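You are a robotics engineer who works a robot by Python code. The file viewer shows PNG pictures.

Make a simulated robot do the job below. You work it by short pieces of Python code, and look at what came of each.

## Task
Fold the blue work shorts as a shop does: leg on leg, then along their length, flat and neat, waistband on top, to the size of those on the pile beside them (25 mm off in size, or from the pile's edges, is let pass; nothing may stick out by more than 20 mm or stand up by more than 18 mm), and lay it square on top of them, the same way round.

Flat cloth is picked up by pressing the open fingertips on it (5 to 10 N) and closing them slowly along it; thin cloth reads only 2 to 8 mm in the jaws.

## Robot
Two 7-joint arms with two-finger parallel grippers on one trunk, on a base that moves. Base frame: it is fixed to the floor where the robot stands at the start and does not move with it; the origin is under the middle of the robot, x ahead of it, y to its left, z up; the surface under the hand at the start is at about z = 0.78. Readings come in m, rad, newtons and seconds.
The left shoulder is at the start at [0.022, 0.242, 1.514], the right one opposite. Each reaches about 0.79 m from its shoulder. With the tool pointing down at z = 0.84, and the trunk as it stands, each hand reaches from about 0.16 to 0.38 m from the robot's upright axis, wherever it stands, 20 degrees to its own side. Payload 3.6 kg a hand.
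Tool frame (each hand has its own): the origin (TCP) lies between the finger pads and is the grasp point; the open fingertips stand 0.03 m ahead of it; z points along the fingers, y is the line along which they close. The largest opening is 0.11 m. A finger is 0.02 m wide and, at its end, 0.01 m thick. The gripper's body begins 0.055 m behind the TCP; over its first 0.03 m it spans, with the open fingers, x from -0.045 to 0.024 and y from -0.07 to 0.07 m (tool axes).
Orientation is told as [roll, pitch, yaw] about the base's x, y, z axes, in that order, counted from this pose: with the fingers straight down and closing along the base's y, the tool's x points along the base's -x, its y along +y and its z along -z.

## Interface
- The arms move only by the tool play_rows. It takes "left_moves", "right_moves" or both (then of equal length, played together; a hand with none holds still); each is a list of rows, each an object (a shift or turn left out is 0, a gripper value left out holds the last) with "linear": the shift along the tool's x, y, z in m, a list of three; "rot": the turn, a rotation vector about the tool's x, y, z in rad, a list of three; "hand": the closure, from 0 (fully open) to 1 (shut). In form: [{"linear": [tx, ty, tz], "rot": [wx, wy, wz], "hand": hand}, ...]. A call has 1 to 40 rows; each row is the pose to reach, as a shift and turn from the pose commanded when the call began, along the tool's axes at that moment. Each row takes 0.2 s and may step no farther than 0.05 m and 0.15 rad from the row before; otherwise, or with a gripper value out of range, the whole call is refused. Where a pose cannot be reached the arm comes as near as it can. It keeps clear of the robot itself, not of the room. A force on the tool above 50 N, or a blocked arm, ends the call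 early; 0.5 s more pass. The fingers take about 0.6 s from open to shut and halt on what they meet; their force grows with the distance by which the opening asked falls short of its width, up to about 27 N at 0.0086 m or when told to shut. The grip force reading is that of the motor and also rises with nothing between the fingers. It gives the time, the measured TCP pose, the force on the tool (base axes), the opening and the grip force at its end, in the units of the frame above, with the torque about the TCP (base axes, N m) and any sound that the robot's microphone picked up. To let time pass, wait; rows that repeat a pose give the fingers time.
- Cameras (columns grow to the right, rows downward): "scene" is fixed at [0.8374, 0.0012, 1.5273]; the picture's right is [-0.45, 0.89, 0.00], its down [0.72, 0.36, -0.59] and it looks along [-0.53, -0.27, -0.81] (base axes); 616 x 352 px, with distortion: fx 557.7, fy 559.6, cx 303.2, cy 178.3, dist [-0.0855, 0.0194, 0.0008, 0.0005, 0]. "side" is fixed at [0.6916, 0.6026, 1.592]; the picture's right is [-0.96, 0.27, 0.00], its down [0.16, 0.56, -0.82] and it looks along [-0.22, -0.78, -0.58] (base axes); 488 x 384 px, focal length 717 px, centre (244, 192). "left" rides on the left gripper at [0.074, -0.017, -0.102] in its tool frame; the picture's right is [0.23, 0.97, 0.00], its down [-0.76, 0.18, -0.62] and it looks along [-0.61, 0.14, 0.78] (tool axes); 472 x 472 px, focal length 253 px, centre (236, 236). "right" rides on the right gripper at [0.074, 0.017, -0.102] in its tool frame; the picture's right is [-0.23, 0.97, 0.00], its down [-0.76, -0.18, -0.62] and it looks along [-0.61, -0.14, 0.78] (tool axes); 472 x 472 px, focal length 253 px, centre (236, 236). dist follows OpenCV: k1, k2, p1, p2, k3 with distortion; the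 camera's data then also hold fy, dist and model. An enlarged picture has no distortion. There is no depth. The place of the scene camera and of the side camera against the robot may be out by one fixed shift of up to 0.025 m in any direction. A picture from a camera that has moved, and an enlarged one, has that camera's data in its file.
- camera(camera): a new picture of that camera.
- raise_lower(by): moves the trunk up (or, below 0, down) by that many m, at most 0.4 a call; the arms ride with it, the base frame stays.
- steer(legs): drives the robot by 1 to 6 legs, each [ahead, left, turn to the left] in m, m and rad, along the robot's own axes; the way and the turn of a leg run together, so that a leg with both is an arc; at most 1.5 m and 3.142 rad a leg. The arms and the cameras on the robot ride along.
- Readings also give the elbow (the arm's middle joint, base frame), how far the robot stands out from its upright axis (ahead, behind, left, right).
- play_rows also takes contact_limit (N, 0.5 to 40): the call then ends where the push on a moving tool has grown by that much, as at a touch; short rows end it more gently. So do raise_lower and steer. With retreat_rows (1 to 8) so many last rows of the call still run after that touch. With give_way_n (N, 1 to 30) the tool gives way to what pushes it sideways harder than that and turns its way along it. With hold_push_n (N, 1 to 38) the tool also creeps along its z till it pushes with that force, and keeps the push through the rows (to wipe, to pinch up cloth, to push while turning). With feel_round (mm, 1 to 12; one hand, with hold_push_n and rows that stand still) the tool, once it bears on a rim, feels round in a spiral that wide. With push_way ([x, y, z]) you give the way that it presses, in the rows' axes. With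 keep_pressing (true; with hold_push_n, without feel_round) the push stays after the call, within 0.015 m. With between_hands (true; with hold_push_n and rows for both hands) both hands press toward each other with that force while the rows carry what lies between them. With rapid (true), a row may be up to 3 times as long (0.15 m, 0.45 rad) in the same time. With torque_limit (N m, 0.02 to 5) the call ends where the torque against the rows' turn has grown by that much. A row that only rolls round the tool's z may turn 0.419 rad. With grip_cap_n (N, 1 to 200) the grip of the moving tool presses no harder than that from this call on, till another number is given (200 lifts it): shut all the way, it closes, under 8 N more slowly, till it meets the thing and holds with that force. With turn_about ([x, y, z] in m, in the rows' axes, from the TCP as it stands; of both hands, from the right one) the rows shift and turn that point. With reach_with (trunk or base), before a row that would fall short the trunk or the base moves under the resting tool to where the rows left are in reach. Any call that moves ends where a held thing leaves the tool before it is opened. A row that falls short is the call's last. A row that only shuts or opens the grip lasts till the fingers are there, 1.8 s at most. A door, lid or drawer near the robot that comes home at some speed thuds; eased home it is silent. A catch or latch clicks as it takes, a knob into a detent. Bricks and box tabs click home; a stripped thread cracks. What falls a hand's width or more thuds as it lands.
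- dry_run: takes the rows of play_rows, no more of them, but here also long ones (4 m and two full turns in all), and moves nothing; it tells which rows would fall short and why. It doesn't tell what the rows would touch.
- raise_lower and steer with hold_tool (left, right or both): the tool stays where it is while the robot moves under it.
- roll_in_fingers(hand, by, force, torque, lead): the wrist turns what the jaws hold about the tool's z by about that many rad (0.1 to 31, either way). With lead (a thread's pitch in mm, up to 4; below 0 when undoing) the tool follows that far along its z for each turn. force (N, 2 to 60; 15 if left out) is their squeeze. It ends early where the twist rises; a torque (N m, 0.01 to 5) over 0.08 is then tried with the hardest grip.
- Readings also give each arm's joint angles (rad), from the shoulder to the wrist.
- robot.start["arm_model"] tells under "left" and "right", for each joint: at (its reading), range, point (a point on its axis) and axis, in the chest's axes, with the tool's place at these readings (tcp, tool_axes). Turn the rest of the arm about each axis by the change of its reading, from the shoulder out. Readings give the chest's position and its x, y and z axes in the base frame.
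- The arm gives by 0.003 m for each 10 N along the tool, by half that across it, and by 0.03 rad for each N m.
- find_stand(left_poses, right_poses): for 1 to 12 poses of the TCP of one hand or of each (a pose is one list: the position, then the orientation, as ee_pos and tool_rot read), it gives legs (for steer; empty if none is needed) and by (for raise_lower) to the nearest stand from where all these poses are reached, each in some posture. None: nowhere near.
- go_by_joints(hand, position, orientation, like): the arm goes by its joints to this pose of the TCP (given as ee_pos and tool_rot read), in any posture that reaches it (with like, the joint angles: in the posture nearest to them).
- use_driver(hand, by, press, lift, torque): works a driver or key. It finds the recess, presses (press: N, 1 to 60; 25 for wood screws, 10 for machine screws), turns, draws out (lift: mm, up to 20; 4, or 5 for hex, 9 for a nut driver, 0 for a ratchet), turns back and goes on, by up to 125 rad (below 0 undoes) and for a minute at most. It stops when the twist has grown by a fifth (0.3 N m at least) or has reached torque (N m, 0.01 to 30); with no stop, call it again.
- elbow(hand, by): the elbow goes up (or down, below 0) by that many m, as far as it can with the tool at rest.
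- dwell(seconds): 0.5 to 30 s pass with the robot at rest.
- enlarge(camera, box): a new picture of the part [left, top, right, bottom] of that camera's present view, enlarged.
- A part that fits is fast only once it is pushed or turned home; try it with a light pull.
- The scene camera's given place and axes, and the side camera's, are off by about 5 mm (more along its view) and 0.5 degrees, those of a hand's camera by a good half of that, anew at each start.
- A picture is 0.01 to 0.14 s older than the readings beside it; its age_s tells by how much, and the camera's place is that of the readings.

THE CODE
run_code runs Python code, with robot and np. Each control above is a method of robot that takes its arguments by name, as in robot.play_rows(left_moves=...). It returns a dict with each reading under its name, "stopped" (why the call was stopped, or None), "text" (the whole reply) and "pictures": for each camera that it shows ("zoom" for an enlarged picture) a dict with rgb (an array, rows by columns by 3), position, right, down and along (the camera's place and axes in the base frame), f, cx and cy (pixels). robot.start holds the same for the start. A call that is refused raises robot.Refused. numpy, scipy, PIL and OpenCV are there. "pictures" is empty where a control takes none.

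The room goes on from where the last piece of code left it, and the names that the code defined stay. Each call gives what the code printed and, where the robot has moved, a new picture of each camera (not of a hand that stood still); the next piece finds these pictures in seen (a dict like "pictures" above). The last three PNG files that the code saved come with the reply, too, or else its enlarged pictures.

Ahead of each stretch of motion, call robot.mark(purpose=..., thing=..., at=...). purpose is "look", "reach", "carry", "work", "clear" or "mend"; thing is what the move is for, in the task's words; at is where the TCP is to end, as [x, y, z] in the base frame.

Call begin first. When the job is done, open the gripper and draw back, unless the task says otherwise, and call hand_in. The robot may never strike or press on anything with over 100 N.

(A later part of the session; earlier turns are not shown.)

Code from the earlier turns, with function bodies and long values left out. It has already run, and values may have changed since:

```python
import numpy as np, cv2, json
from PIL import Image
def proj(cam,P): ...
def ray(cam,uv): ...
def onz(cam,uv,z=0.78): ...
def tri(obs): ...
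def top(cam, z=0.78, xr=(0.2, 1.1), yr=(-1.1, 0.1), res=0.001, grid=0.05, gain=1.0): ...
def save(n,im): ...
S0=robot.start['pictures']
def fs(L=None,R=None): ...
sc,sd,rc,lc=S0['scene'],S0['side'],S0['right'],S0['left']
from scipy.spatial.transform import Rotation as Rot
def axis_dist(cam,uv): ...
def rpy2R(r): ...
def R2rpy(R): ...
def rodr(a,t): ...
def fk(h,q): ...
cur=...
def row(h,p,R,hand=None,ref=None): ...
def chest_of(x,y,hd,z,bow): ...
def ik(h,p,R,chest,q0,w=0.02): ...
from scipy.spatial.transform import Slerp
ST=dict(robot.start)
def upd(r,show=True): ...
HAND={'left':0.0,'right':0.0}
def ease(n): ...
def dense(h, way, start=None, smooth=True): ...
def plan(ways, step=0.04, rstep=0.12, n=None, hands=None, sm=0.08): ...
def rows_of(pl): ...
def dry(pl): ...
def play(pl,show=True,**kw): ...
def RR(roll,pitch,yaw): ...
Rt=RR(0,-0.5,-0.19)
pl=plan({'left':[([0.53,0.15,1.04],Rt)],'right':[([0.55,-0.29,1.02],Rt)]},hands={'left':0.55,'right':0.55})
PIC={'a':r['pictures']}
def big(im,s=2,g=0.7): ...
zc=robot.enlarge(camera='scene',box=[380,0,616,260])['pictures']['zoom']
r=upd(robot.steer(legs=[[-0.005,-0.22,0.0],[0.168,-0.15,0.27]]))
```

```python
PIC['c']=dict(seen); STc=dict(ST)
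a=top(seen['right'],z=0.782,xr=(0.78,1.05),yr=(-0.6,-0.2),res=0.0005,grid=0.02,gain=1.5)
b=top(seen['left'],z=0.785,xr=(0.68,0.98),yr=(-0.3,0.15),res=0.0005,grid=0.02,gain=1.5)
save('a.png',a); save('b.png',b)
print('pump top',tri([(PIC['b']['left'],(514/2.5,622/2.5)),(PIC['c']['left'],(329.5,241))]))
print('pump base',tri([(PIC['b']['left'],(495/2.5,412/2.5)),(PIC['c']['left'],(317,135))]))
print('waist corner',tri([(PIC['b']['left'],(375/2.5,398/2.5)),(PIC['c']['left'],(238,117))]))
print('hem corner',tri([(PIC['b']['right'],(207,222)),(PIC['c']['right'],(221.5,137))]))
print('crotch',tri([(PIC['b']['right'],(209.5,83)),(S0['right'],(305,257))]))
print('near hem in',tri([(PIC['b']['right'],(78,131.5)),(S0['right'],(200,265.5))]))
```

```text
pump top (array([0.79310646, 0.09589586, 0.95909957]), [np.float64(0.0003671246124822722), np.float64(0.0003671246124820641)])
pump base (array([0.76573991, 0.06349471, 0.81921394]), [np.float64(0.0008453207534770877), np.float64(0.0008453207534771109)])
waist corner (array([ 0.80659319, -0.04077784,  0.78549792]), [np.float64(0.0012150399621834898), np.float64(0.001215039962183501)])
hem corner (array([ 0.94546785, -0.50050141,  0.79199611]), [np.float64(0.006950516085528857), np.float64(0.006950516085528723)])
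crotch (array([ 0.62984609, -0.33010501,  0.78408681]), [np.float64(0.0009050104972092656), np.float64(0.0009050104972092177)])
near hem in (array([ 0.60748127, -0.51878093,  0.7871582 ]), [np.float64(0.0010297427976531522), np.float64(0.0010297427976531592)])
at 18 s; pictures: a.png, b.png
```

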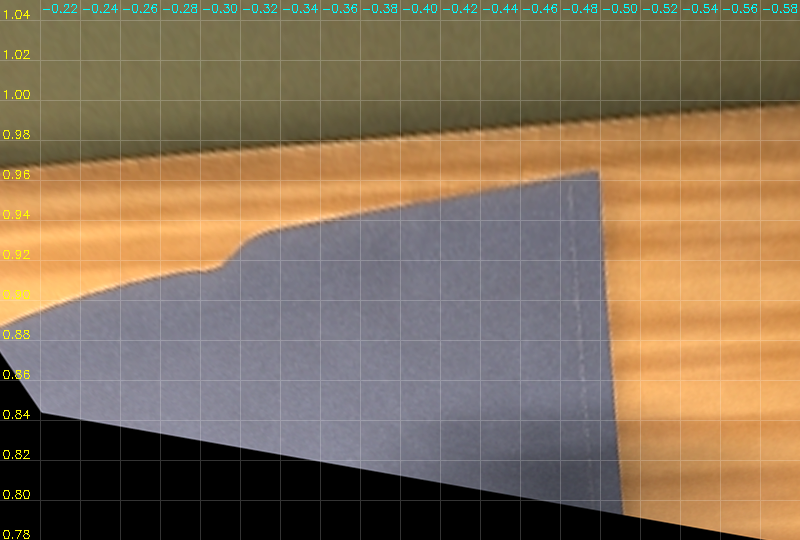

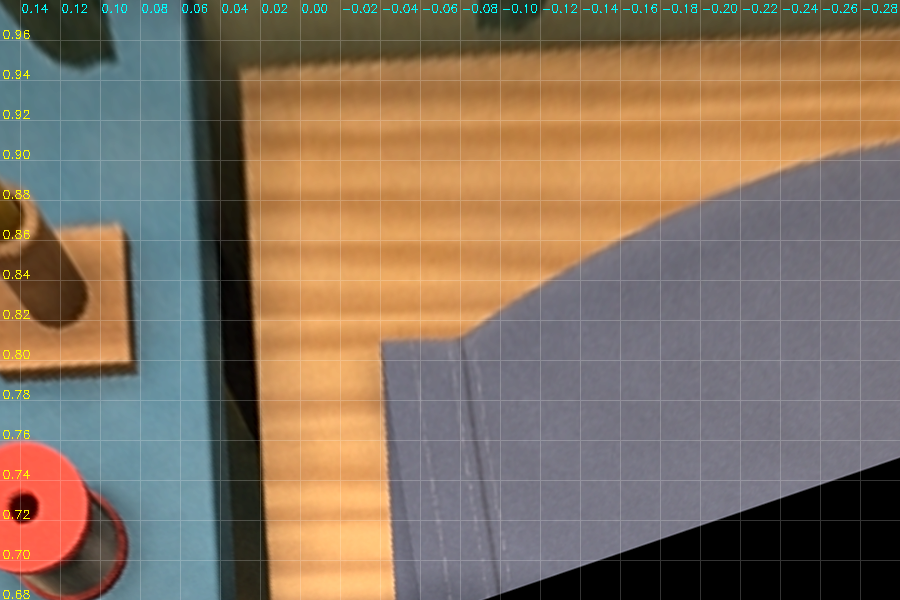

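```python
Rg=RR(0,-0.28,0.072)
def tcp_of(tip,R): return np.array(tip,float)-0.03*R[:,2]
def tip_of(h): return cur[h][0]+0.03*cur[h][1][:,2]
gR=np.array([0.938,-0.466,0.82]); gL=np.array([0.789,-0.070,0.825])
pl=plan({'left':[(tcp_of(gL+[-0.02,0,0.06],Rg),Rg),(tcp_of(gL,Rg),Rg)],'right':[(tcp_of(gR+[-0.02,0,0.06],Rg),Rg),(tcp_of(gR,Rg),Rg)]},hands={'left':0.58,'right':0.58},step=0.035)
print(len(pl['left']),dry(pl))
robot.mark(purpose='reach',thing='far hem and waist corners of the blue work shorts',at=tcp_of([0.938,-0.466,0.785],Rg).tolist())
r=play(pl)
```

```text
8 every row is in reach
t: 20.4
left_ee_pos: [0.7806, -0.0709, 0.8542]
left_tool_rot: [0.0, -0.279, 0.072]
left_contact_force: [0.3, 0.0, -0.1]
left_wrist_torque: [0.0, 0.03, 0.0]
left_gripper_width: 0.0467
left_finger_force: 0.0
left_joint angles: [1.229, 0.178, -0.792, 1.232, 1.33, -2.026, 1.141]
left_elbow: [0.4639, 0.02, 0.9641]
right_ee_pos: [0.9287, -0.4664, 0.8494]
right_tool_rot: [0.0, -0.281, 0.075]
right_contact_force: [0.2, 0.0, -0.1]
right_wrist_torque: [0.02, 0.03, -0.01]
right_gripper_width: 0.0463
right_finger_force: 0.1
right_joint angles: [1.621, 0.616, -1.522, 1.044, 1.724, -1.461, 1.084]
right_elbow: [0.6379, -0.6321, 1.0681]
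left joints allow a turn about the tool's z of: [4.189, -2.443]
right joints allow a turn about the tool's z of: [1.92, -4.014]
trunk travel left (down, up): [-0.229, 0.534]
robot x, y, heading: [0.1789, -0.3465, 0.269]
stands out: [0.72, 0.3, 0.36, 0.46]
chest position: [0.2555, -0.3244, 1.1162]
chest axes: [[0.9407, 0.2593, -0.2187], [-0.2657, 0.964, 0.0001], [0.2109, 0.058, 0.9758]]
at 20 s; pictures: scene, right, left, side
```

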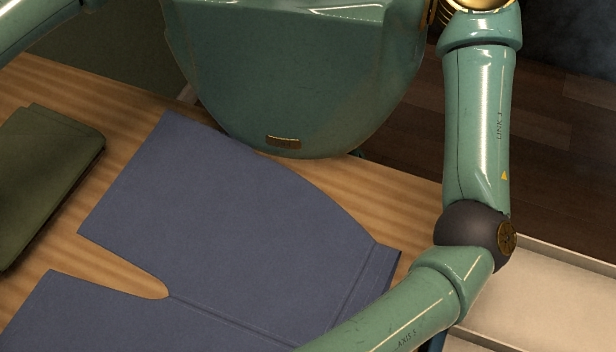

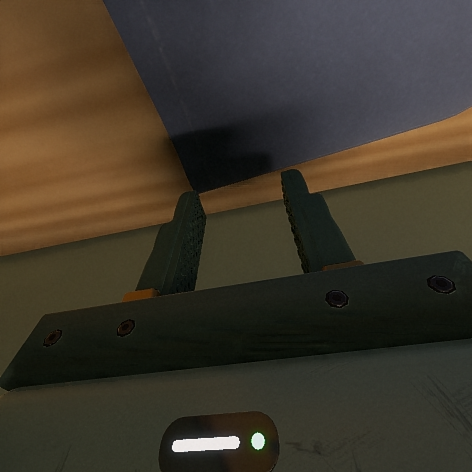

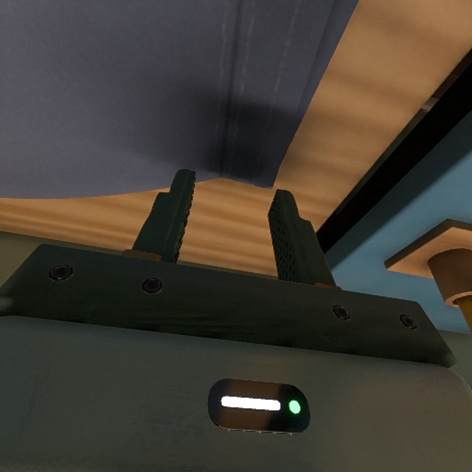

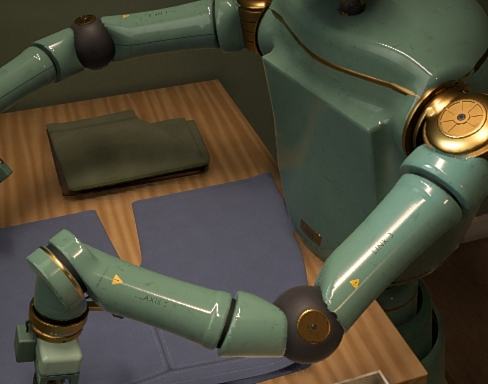

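```python
PIC['d']=dict(seen); STd=dict(ST)
def finger_boxes(p,R,w,zt=0.03):
    out=[]
    for s in(-1,1):
        out.append(np.array([p+R@np.array([a,s*(w/2+b),zt]) for a,b in[(-.01,0),(.01,0),(.01,.01),(-.01,.01)]]))
    return out
def overlay(cam,polys,s=3,box=None,g=0.6):
    im=big(cam['rgb'],s,g).copy()
    for P,c in polys:
        uv=(proj(cam,P)+0.5)*s-0.5
        cv2.polylines(im,[np.round(uv).astype(np.int32)],True,c,1,cv2.LINE_AA)
    if box: im=im[int(box[1]*s):int(box[3]*s),int(box[0]*s):int(box[2]*s)]
    return im
ims=[]
for h in['right','left']:
    p,R=cur[h]; w=ST[h+'_gripper_width']
    pol=[(b,(0,255,0)) for b in finger_boxes(p,R,w)]
    dz=tip_of(h)[2]-0.785
    pol+=[(b,(255,0,0)) for b in finger_boxes(p-[0,0,dz],R,w)]
    save(h+'.png',overlay(seen[h],pol,s=5,box=[130,70,350,270]))
print('hem',onz(seen['right'],(199.5,194),0.783),'waist',onz(seen['left'],(273,187.5),0.785))
print(tri([(PIC['c']['right'],(221.5,137)),(seen['right'],(199.5,194))]))
print(tri([(PIC['c']['left'],(238,117)),(seen['left'],(273,187.5))]))
```

```text
hem [ 0.96574873 -0.49658156  0.783     ] waist [ 0.80761371 -0.03803755  0.785     ]
(array([ 0.97351016, -0.49887396,  0.77336238]), [np.float64(0.001045230338766863), np.float64(0.0010452303387670841)])
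(array([ 0.80005292, -0.04160897,  0.79426288]), [np.float64(0.00026885365131142113), np.float64(0.00026885365131175913)])
at 20 s; pictures: right.png, left.png
```

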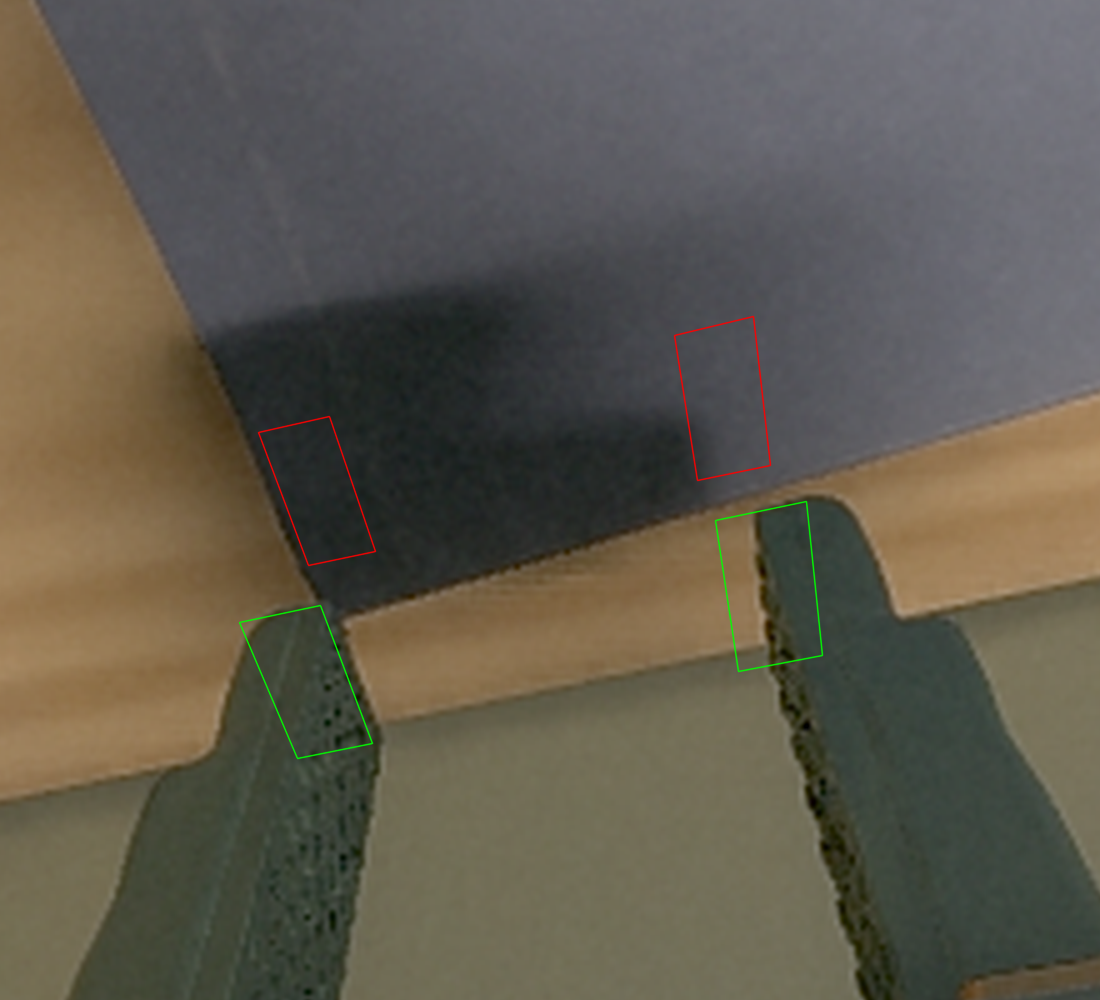

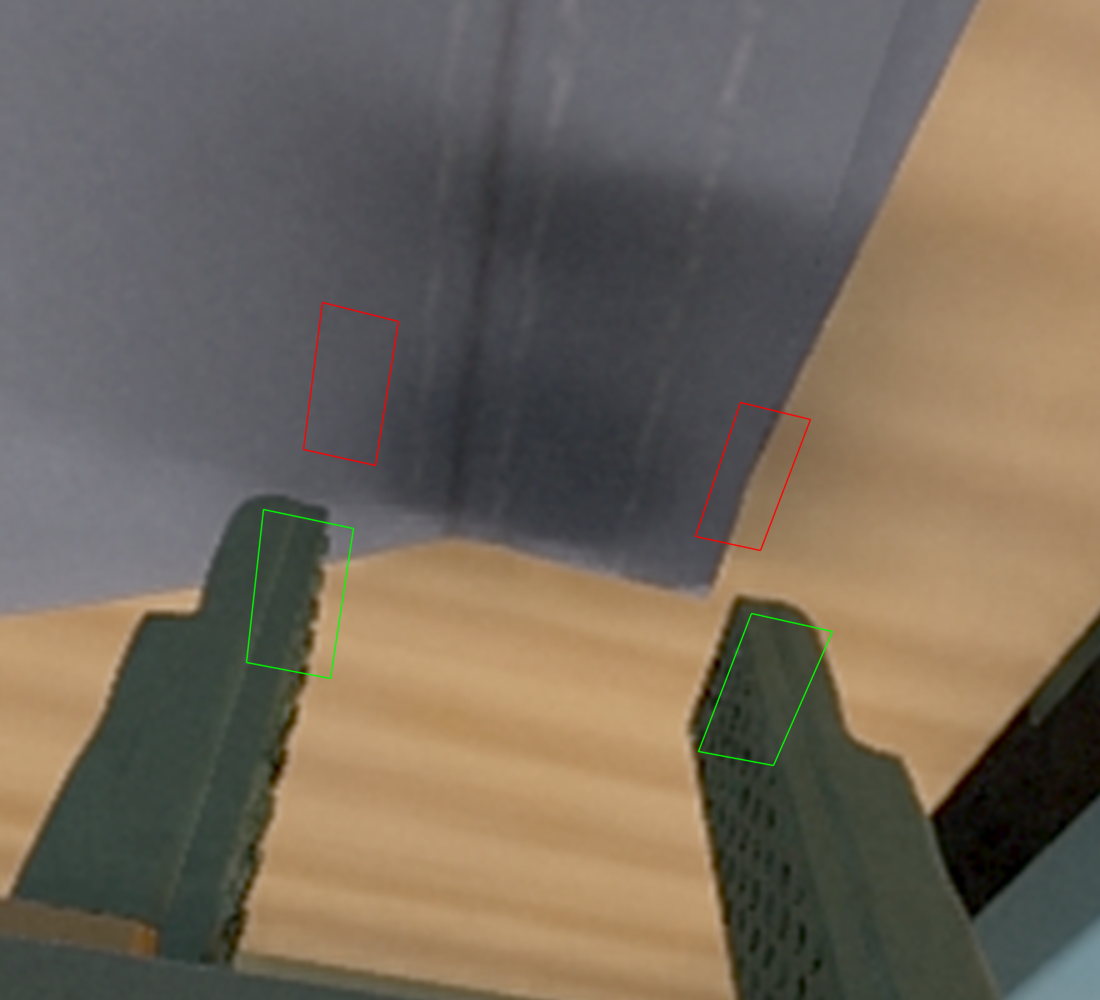

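```python
gR=np.array([0.941,-0.467,0.792]); gL=np.array([0.788,-0.075,0.793])
pl=plan({'left':[(tcp_of(gL,Rg),Rg)],'right':[(tcp_of(gR,Rg),Rg)]},n=4)
r=play(pl,show=False)
def brief():
    for h in['left','right']:
        print(h,'tip',tip_of(h).round(4),'rot',ST[h+'_tool_rot'],'F',ST[h+'_contact_force'],'w',ST[h+'_gripper_width'],'gf',ST[h+'_finger_force'],'elbow',ST[h+'_elbow'])
    print('t',ST['t'],'stopped',ST['stopped'],'base',ST['robot x, y, heading'])
brief()
down=(Rg.T@np.array([0,0,-1.])).tolist()
r=upd(robot.play_rows(left_moves=[{}]*6,right_moves=[{}]*6,hold_push_n=7,push_way=down))
brief()
```

```text
left tip [ 0.788  -0.0746  0.7931] rot [0.0, -0.279, 0.072] F [0.3, -0.1, 0.1] w 0.0467 gf 0.0 elbow [0.4579, 0.0162, 0.9521]
right tip [ 0.9409 -0.4664  0.7921] rot [0.002, -0.279, 0.066] F [-0.1, -0.3, -0.1] w 0.0463 gf 0.0 elbow [0.638, -0.6221, 1.053]
t 21.8 stopped None base [0.1789, -0.3464, 0.269]
t: 23.2
left_ee_pos: [0.7793, -0.0754, 0.8158]
left_tool_rot: [0.004, -0.283, 0.072]
left_contact_force: [-0.6, -0.3, 7.4]
left_mean force: [0.74, 0.32, 3.94]
left_wrist_torque: [0.13, 0.1, 0.02]
left_gripper_width: 0.0455
left_finger_force: 0.1
left_joint angles: [1.178, 0.168, -0.82, 1.189, 1.232, -1.901, 1.073]
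left_elbow: [0.458, 0.0138, 0.949]
right_ee_pos: [0.9324, -0.467, 0.8153]
right_tool_rot: [-0.002, -0.284, 0.068]
right_contact_force: [1.3, 0.2, 6.9]
right_mean force: [0.63, -0.04, 3.95]
right_wrist_torque: [-0.13, -0.03, 0.0]
right_gripper_width: 0.0463
right_finger_force: 0.1
right_joint angles: [1.559, 0.572, -1.515, 0.953, 1.674, -1.381, 1.026]
right_elbow: [0.6369, -0.6201, 1.0501]
left joints allow a turn about the tool's z of: [4.014, -2.443]
right joints allow a turn about the tool's z of: [1.92, -4.014]
trunk travel left (down, up): [-0.229, 0.534]
robot x, y, heading: [0.1789, -0.3464, 0.269]
stands out: [0.72, 0.3, 0.35, 0.45]
chest position: [0.2543, -0.3245, 1.1165]
chest axes: [[0.941, 0.2594, -0.2174], [-0.2658, 0.964, -0.0001], [0.2096, 0.0579, 0.9761]]
left tip [ 0.7876 -0.0747  0.787 ] rot [0.004, -0.283, 0.072] F [-0.6, -0.3, 7.4] w 0.0455 gf 0.1 elbow [0.458, 0.0138, 0.949]
right tip [ 0.9408 -0.4665  0.7865] rot [-0.002, -0.284, 0.068] F [1.3, 0.2, 6.9] w 0.0463 gf 0.1 elbow [0.6369, -0.6201, 1.0501]
t 23.2 stopped None base [0.1789, -0.3464, 0.269]
at 23 s; pictures: scene, right, left, side
```

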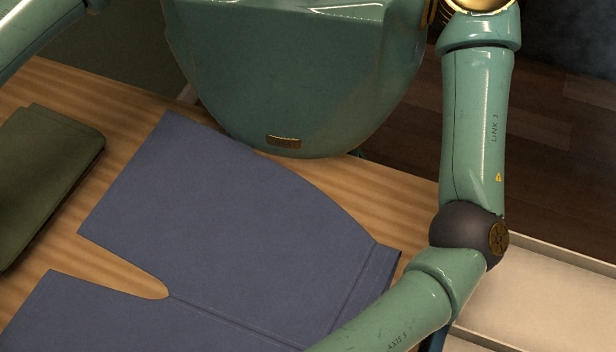

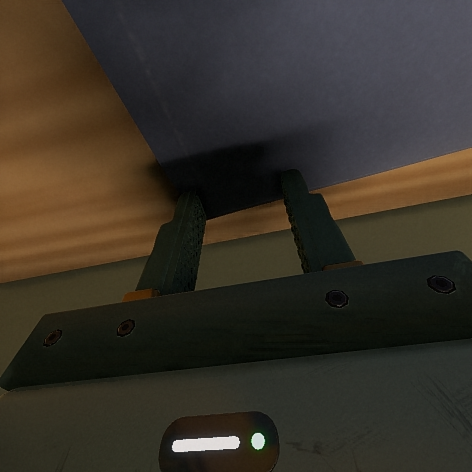

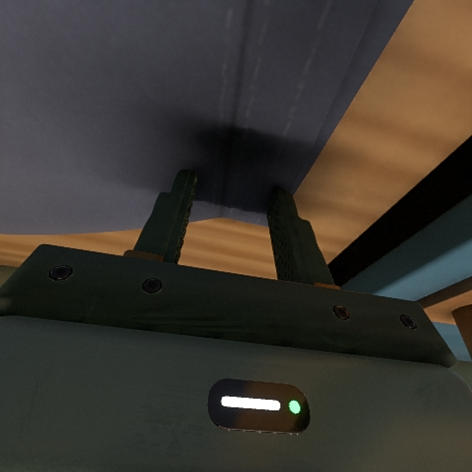

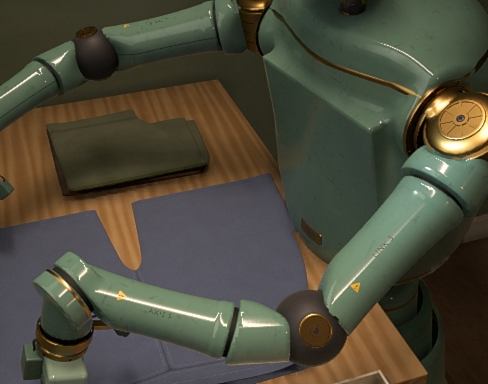

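```python
def pinch_rows(h,sgn,n=8,shift=0.019,hold=2,h0=None):
    h0=HAND[h] if h0 is None else h0
    rows=[{'linear':[0,sgn*shift*(i+1)/n,0],'hand':h0+(1-h0)*(i+1)/n} for i in range(n)]
    rows+=[dict(rows[-1]) for _ in range(hold)]
    return rows
robot.mark(purpose='work',thing='far leg of the blue work shorts',at=[0.932,-0.448,0.815])
r=upd(robot.play_rows(left_moves=pinch_rows('left',-1),right_moves=pinch_rows('right',1),hold_push_n=7,push_way=down),show=False)
HAND['left']=HAND['right']=1.0
brief()
for h in['right','left']:
    z=robot.enlarge(camera=h,box=[130,70,350,290])['pictures']['zoom']; save(h+'.png',big(z['rgb'],2,0.5))
```

```text
left tip [ 0.7886 -0.093   0.7874] rot [0.003, -0.286, 0.072] F [0.2, 2.2, 6.5] w 0.0102 gf 26.1 elbow [0.461, 0.0039, 0.9491]
right tip [ 0.9392 -0.4487  0.7862] rot [0.004, -0.283, 0.068] F [-0.2, -2.2, 6.9] w 0.0074 gf 3.1 elbow [0.64, -0.6081, 1.0489]
t 25.4 stopped None base [0.1789, -0.3464, 0.269]
at 25 s; pictures: scene, right, left, side, right.png, left.png
```

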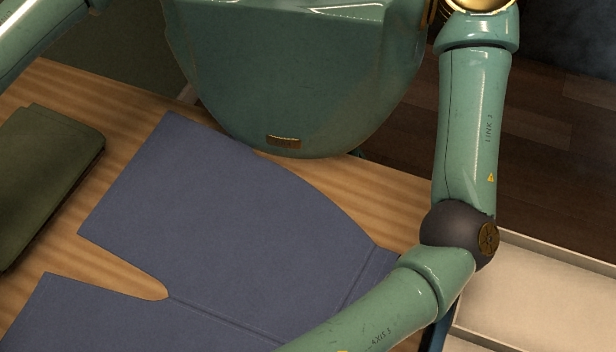

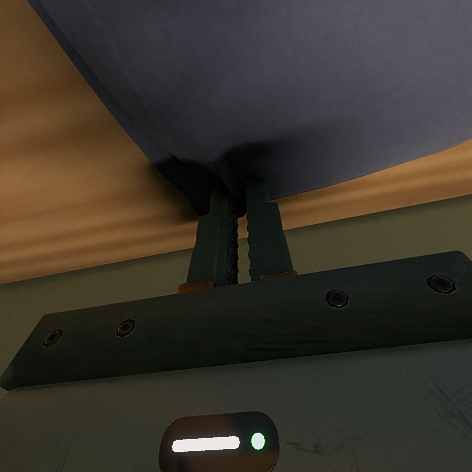

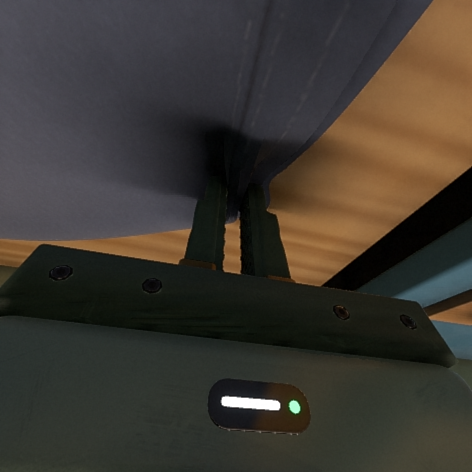

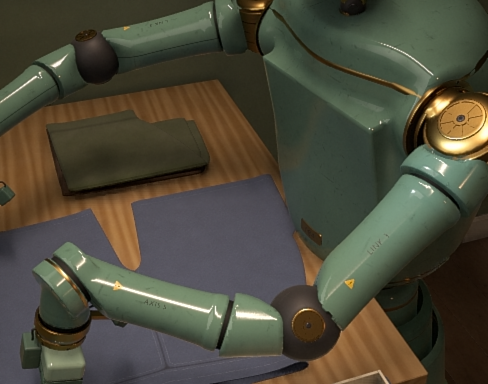

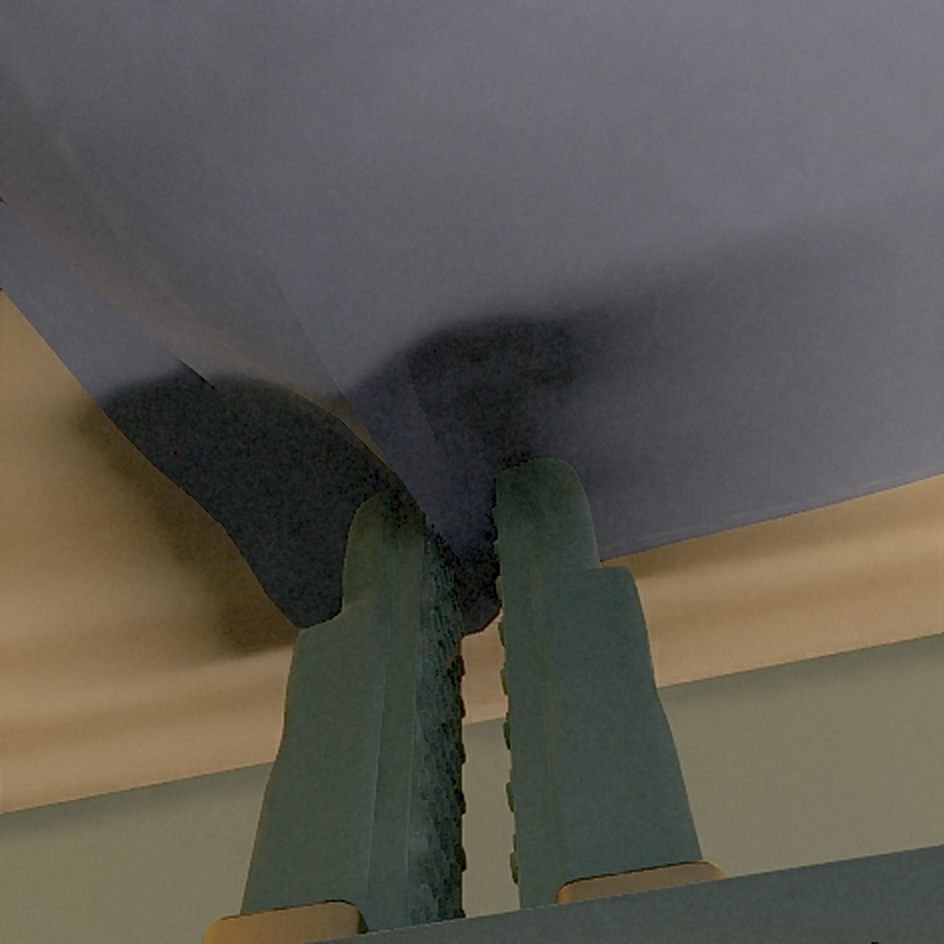

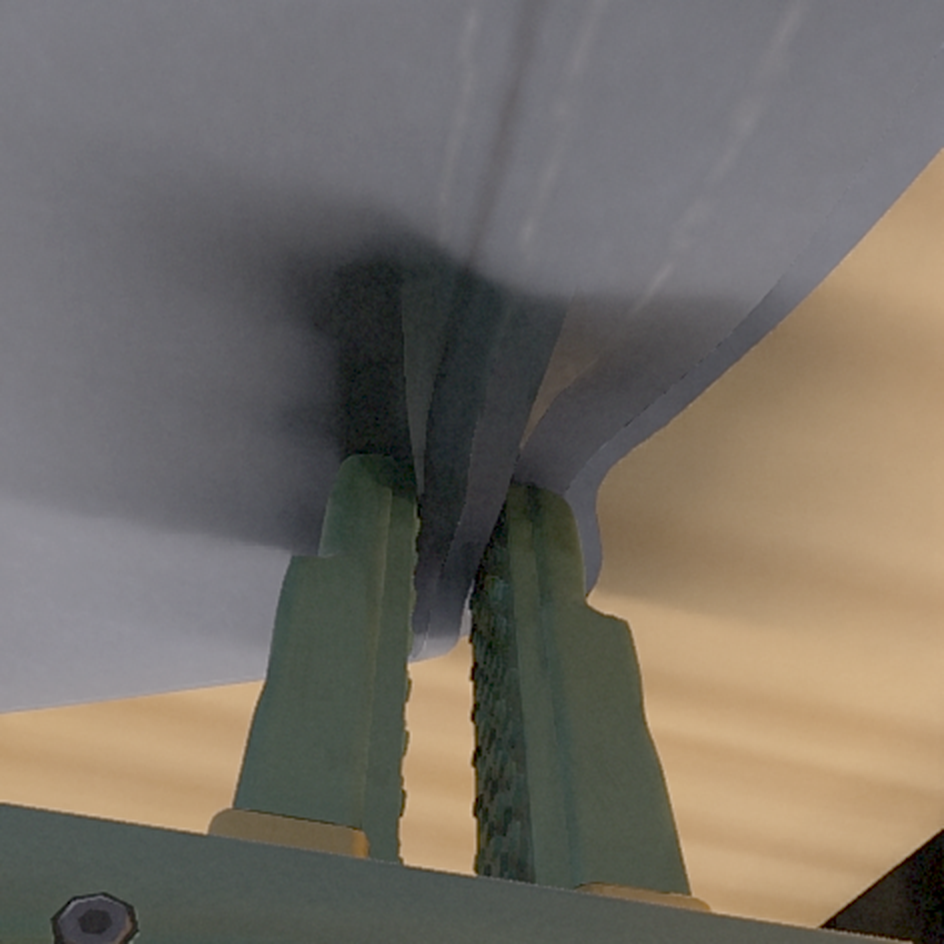

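```python
r=robot.camera(camera='right'); print(r['text']); print(r.keys())
save('right.png',big(r['pictures']['right']['rgb'],2,0.5))
save('a.png',top(seen['scene'],z=0.783,xr=(0.25,0.85),yr=(-0.85,0.05),gain=1.4))
save('b.png',top(seen['side'],z=0.783,xr=(0.25,0.85),yr=(-0.85,0.05),gain=1.4))
```

```text
taken
dict_keys(['stopped', 'text', 'taken', 'pictures'])
at 25 s; pictures: right.png, a.png, b.png
```

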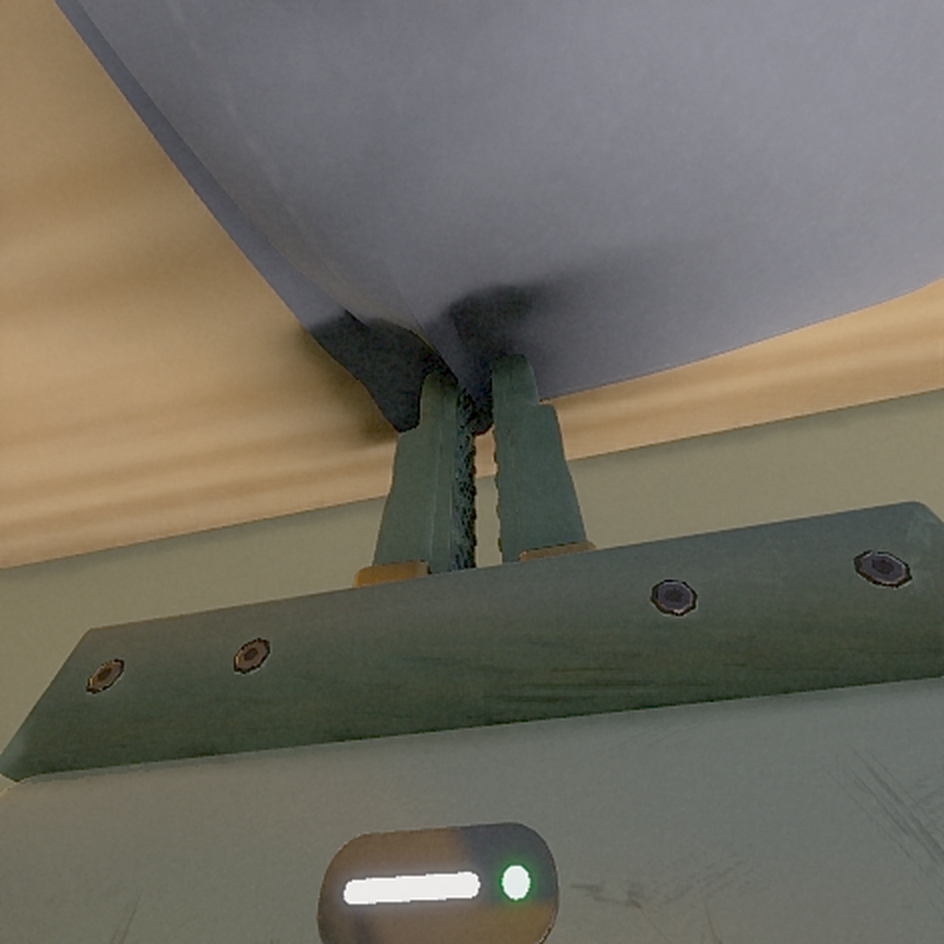

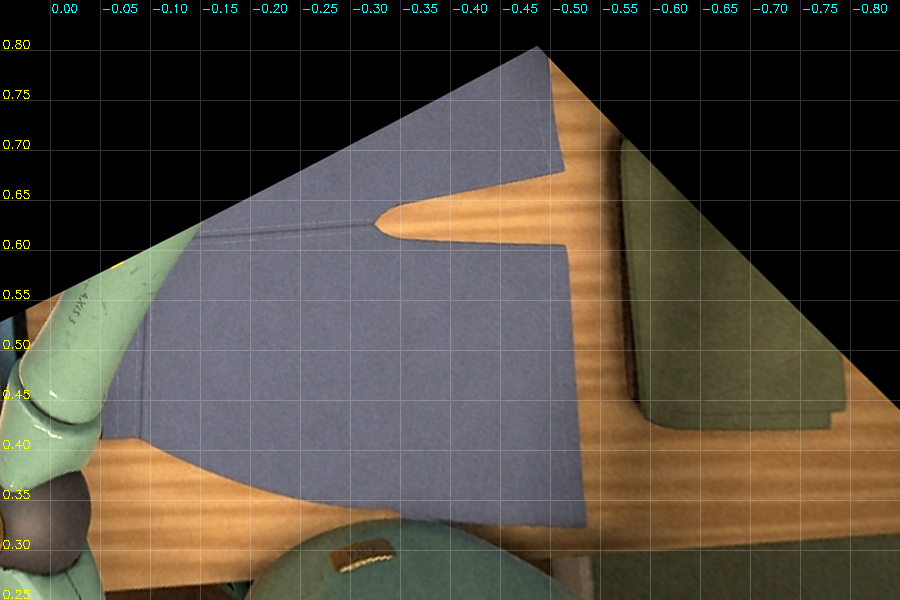

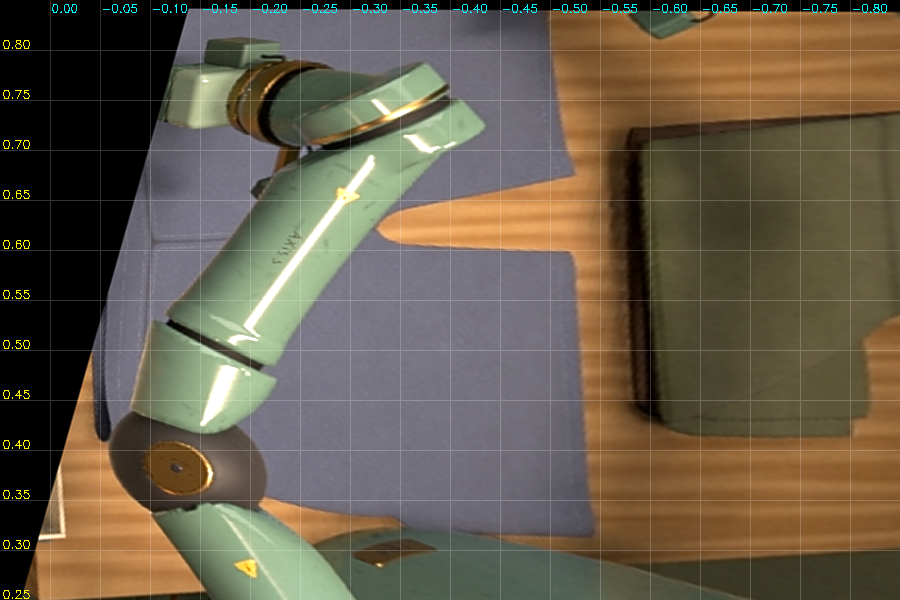

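```python
aa=0.074; C=np.array([0.631,-0.329,0.783]); ew=np.array([np.cos(aa),np.sin(aa),0]); es=np.array([np.sin(aa),-np.cos(aa),0]); ez=np.array([0,0,1.])
def edge_of(h): return tip_of(h)+0.01*cur[h][1][:,0]
G={h:((edge_of(h)-C)@ew,(edge_of(h)-C)@es) for h in['left','right']}; print(G)
def arc_pose(h,phi,pitch,yaw,slack=0.004,dz=0.0):
    L,s=G[h]; rho=L-0.015*phi/np.pi-slack*min(1,phi/0.3)
    R=RR(0,pitch,yaw); e=C+s*es+rho*(np.cos(phi)*ew+np.sin(phi)*ez)+dz*ez
    return e-0.01*R[:,0]-0.03*R[:,2],R
def chest_now(): return np.array(ST['chest position']),np.array(ST['chest axes']).T
def moved(ch,c,th):
    Rz=Rot.from_euler('z',th).as_matrix(); c=np.array([c[0],c[1],0]); return c+Rz@(ch[0]-c),Rz@ch[1]
for ph1 in [58,65]:
    p1=np.radians(ph1); print('phi1',ph1)
    qs={h:np.array(ST[h+'_joint angles']) for h in G}; ch=chest_now()
    for ph in np.linspace(0.1,p1,5):
        for h in G:
            p,R=arc_pose(h,ph,-0.28-0.35*ph/p1,0.072+0.15*ph/p1)
            qs[h],e,el=ik(h,p,R,ch,qs[h])
            if ph==p1: print(h,p.round(3),qs[h].round(2),round(e,4),el.round(2))
    dw={h:(arc_pose(h,p1,0,0)[0]-arc_pose(h,np.pi-p1,0,0)[0])@ew for h in G}
    s0=G['left'][1]-dw['left']*(G['right'][1]-G['left'][1])/(dw['right']-dw['left'])
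    icr=C+s0*es; th=-2*np.arctan(dw['right']/2/(G['right'][1]-s0)); print('icr',icr,th,dw)
    ch=moved(ch,icr,th)
    for ph in np.linspace(np.pi-p1,np.pi-0.08,5):
        for h in G:
            p,R=arc_pose(h,ph,-0.63,0.072)
            qs[h],e,el=ik(h,p,R,ch,qs[h]); print(round(np.degrees(ph)),h,p.round(3),qs[h].round(2),round(e,4),el.round(2))
```

```text
{'left': (np.float64(0.16505784278508684), np.float64(-0.22371757669289935)), 'right': (np.float64(0.2889533592673621), np.float64(0.14211549786504946))}
phi1 58
left [ 0.688 -0.102  0.946] [ 1.11  0.33 -0.81  2.01  1.39 -2.43  1.84] 0.0 [0.42 0.06 0.94]
right [ 0.78  -0.462  1.051] [ 1.97  1.06 -1.48  2.09  1.76 -1.74  1.62] 0.0 [ 0.57 -0.75  1.15]
icr [0.58093764 0.34628307 0.783     ] -0.3551514159929008 {'left': np.float64(0.16274651813182284), 'right': np.float64(0.29405576000398315)}
122 left [ 0.525 -0.112  0.941] [ 1.13  0.28 -0.87  1.96  1.46 -2.63  2.17] 0.0001 [0.34 0.11 0.94]
122 right [ 0.487 -0.482  1.046] [ 1.91  1.12 -1.42  2.08  1.76 -1.6   1.31] 0.0 [ 0.18 -0.69  1.14]
135 left [ 0.499 -0.114  0.918] [ 1.07  0.3  -0.92  2.04  1.45 -2.66  2.26] 0.0 [0.33 0.12 0.92]
135 right [ 0.438 -0.486  1.005] [ 1.83  1.26 -1.44  2.29  1.65 -1.53  1.37] 0.0 [ 0.14 -0.71  1.12]
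149 left [ 0.478 -0.116  0.89 ] [ 0.99  0.32 -0.96  2.09  1.35 -2.62  2.26] 0.0 [0.31 0.12 0.91]
149 right [ 0.4   -0.489  0.955] [ 1.71  1.38 -1.5   2.44  1.44 -1.42  1.41] 0.0 [ 0.1  -0.72  1.11]
162 left [ 0.465 -0.117  0.859] [ 0.93  0.34 -1.02  2.1   1.2  -2.5   2.2 ] 0.0001 [0.3  0.13 0.89]
162 right [ 0.374 -0.491  0.897] [ 1.55  1.41 -1.59  2.44  1.18 -1.26  1.39] 0.0138 [ 0.09 -0.72  1.09]
175 left [ 0.459 -0.117  0.825] [ 0.9   0.37 -1.09  2.07  1.04 -2.33  2.14] 0.0 [0.29 0.14 0.89]
175 right [ 0.363 -0.491  0.835] [ 1.39  1.4  -1.69  2.44  0.83 -1.16  1.53] 0.0 [ 0.09 -0.72  1.08]
phi1 65
left [ 0.671 -0.103  0.954] [ 1.12  0.36 -0.83  2.08  1.49 -2.52  1.95] 0.0 [0.42 0.07 0.94]
right [ 0.75  -0.464  1.066] [ 2.04  1.09 -1.47  2.19  1.85 -1.82  1.71] 0.0 [ 0.57 -0.76  1.16]
icr [0.58093764 0.34628307 0.783     ] -0.2843225664442039 {'left': np.float64(0.12979269718897002), 'right': np.float64(0.23451371281538064)}
115 left [ 0.541 -0.111  0.95 ] [ 1.16  0.34 -0.89  2.05  1.55 -2.63  2.19] 0.0 [0.36 0.12 0.95]
115 right [ 0.516 -0.48   1.063] [ 1.99  1.13 -1.43  2.18  1.83 -1.72  1.5 ] 0.0 [ 0.25 -0.72  1.15]
130 left [ 0.508 -0.114  0.928] [ 1.11  0.38 -0.97  2.16  1.57 -2.68  2.33] 0.0001 [0.35 0.12 0.94]
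130 right [ 0.456 -0.484  1.023] [ 1.93  1.29 -1.45  2.44  1.75 -1.68  1.6 ] 0.0 [ 0.2  -0.74  1.13]
145 left [ 0.483 -0.116  0.898] [ 1.02  0.39 -1.02  2.22  1.48 -2.66  2.35] 0.0 [0.33 0.13 0.92]
145 right [ 0.408 -0.488  0.969] [ 1.77  1.36 -1.47  2.44  1.63 -1.56  1.5 ] 0.0466 [ 0.18 -0.75  1.11]
160 left [ 0.466 -0.117  0.863] [ 0.92  0.41 -1.06  2.24  1.27 -2.55  2.26] 0.0 [0.3  0.13 0.89]
160 right [ 0.377 -0.49   0.905] [ 1.52  1.42 -1.54  2.44  1.28 -1.31  1.42] 0.0688 [ 0.16 -0.75  1.09]
175 left [ 0.459 -0.117  0.825] [ 0.86  0.44 -1.13  2.21  1.06 -2.35  2.16] 0.0 [0.29 0.14 0.88]
175 right [ 0.363 -0.491  0.835] [ 1.25  1.4  -1.67  2.44  0.72 -1.14  1.62] 0.0528 [ 0.16 -0.75  1.07]
at 25 s; pictures: none, as the robot has not moved
```

```python
k=472/1200
print('tray corner',tri([(sc,(1441/3,663/3)),(sd,(1137/3,1113/3)),(lc,(703*k,310*k))]))
print('tray far corner',tri([(sc,(1357/3,975/3)),(lc,(645*k,563*k))]))
print('tube',tri([(PIC['b']['left'],(437/2.5,150/2.5)),(lc,(683*k,622*k))]))
print('bench corner',tri([(sc,(1402/3,660/3)),(lc,(683*k,255*k))]))
el=np.array(ST['left_elbow']); print(proj(seen['scene'],el), proj(seen['side'],el), np.linalg.norm(el-sc['position']))
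p1=np.radians(62)
phs=np.linspace(0,p1,9)[1:]
ways={h:[arc_pose(h,ph,-0.28-0.3*ph/p1,0.072+0.15*ph/p1) for ph in phs] for h in G}
pl1=plan(ways,n=13,sm=0.0); print(dry(pl1))
```

```text
tray corner (array([0.34876324, 0.03116116, 0.84687994]), [np.float64(0.008445396445329413), np.float64(0.0065438621945361165), np.float64(0.014108801240905855)])
tray far corner (array([0.52092809, 0.04090119, 0.85804004]), [np.float64(0.00998655834429257), np.float64(0.0099865583442926)])
tube (array([0.56691268, 0.07325776, 0.85796621]), [np.float64(0.0004443052702180308), np.float64(0.00044430527021807484)])
bench corner (array([0.33498042, 0.01308552, 0.81997391]), [np.float64(0.009521341724406673), np.float64(0.009521341724406654)])
[446.73806667 238.23973783] [291.01903206 316.27562121] 0.6899271628222794
every row is in reach
at 25 s; pictures: scene, side
```

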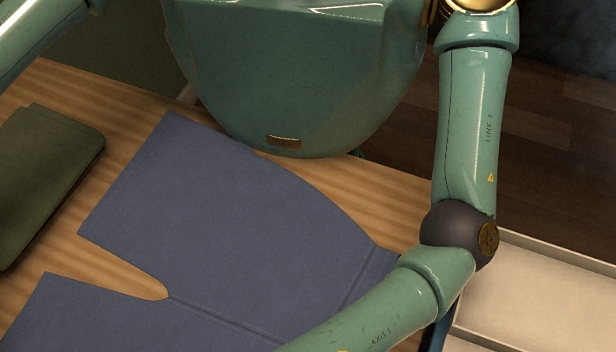

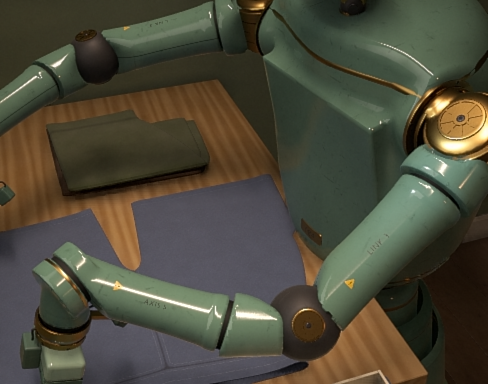

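```python
robot.mark(purpose='work',thing='far leg of the blue work shorts, folded onto the near leg',at=[0.365,-0.491,0.83])
r=play(pl1,show=False); brief()
```

```text
left tip [ 0.6971 -0.0986  0.9223] rot [-0.003, -0.574, 0.225] F [0.9, 0.2, -1.2] w 0.0099 gf 25.7 elbow [0.4301, 0.0671, 0.951]
right tip [ 0.7822 -0.4574  1.0319] rot [0.0, -0.571, 0.22] F [-0.2, 0.2, -0.8] w 0.0027 gf 25.2 elbow [0.576, -0.752, 1.1549]
t 28.5 stopped None base [0.1789, -0.3464, 0.269]
at 28 s; pictures: scene, right, left, side
```

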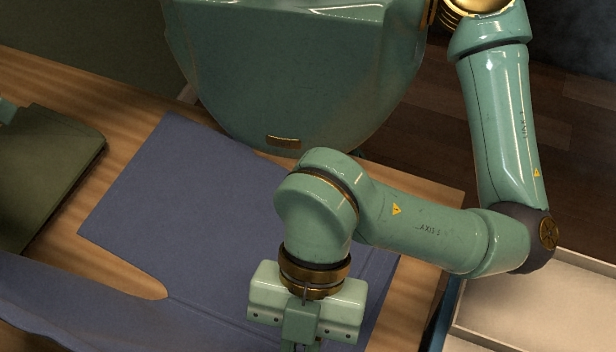

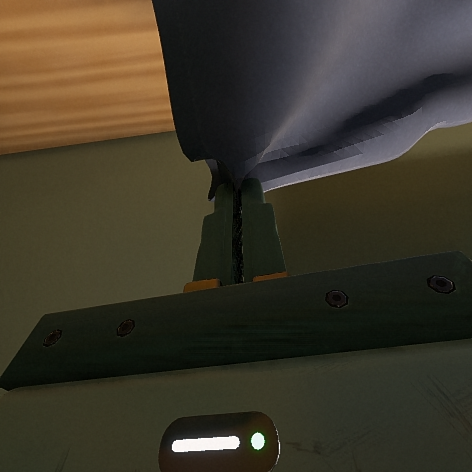

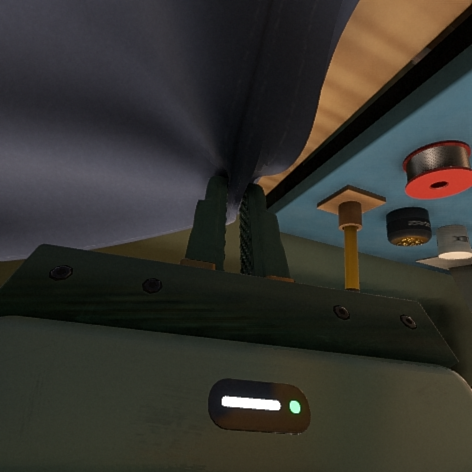

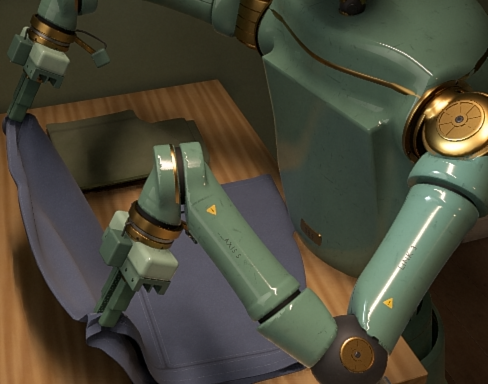

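```python
save('a.png',big(seen['side']['rgb'],3,0.6)); save('b.png',big(seen['scene']['rgb'],2.5,0.6))
def base(): return np.array(ST['robot x, y, heading'],float)
def leg_to(x,y,hd,b=None):
    b=base() if b is None else b
    th=hd-b[2]; d=Rot.from_euler('z',-b[2]).apply([x-b[0],y-b[1],0])[:2]
    if abs(th)<1e-6: return [d[0],d[1],0.0]
    V=np.array([[np.sin(th),-(1-np.cos(th))],[1-np.cos(th),np.sin(th)]])/th
    return np.r_[np.linalg.solve(V,d),th].tolist()
print(leg_to(0.179,-0.3465,0.269,np.array([0.0015-0.005,0.0004-0.22,0.003])))
dw={h:2*(edge_of(h)-C)@ew-0.008 for h in G}
s0=G['left'][1]-dw['left']*(G['right'][1]-G['left'][1])/(dw['right']-dw['left'])
icr=C+s0*es; th=-2*np.arctan(dw['right']/2/(G['right'][1]-s0))
b=base(); nb=icr+Rot.from_euler('z',th).apply(np.r_[b[:2],icr[2]]-icr)
print(dw,icr,th,nb,leg_to(nb[0],nb[1],b[2]+th))
for h in G:
    e=icr+Rot.from_euler('z',th).apply(edge_of(h)-icr); print(h,(e-C)@ew,(e-C)@es,e[2]-C[2],G[h])
```

```text
[0.16409293814970363, -0.15091632862981705, 0.266]
{'left': np.float64(0.14130811198454335), 'right': np.float64(0.2579907192380821)} [0.58170488 0.33593384 0.783     ] -0.3162870445030159 [-0.01335268 -0.18726568  0.783     ] [-0.17419278404385272, 0.18017641025599898, -0.3162870445030159]
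left -0.06686854896331568 -0.22242428272597012 0.1338780885724622 (np.float64(0.16505784278508684), np.float64(-0.22371757669289935))
right -0.12466473582712141 0.14174316244304613 0.24345443553488122 (np.float64(0.2889533592673621), np.float64(0.14211549786504946))
at 28 s; pictures: a.png, b.png
```

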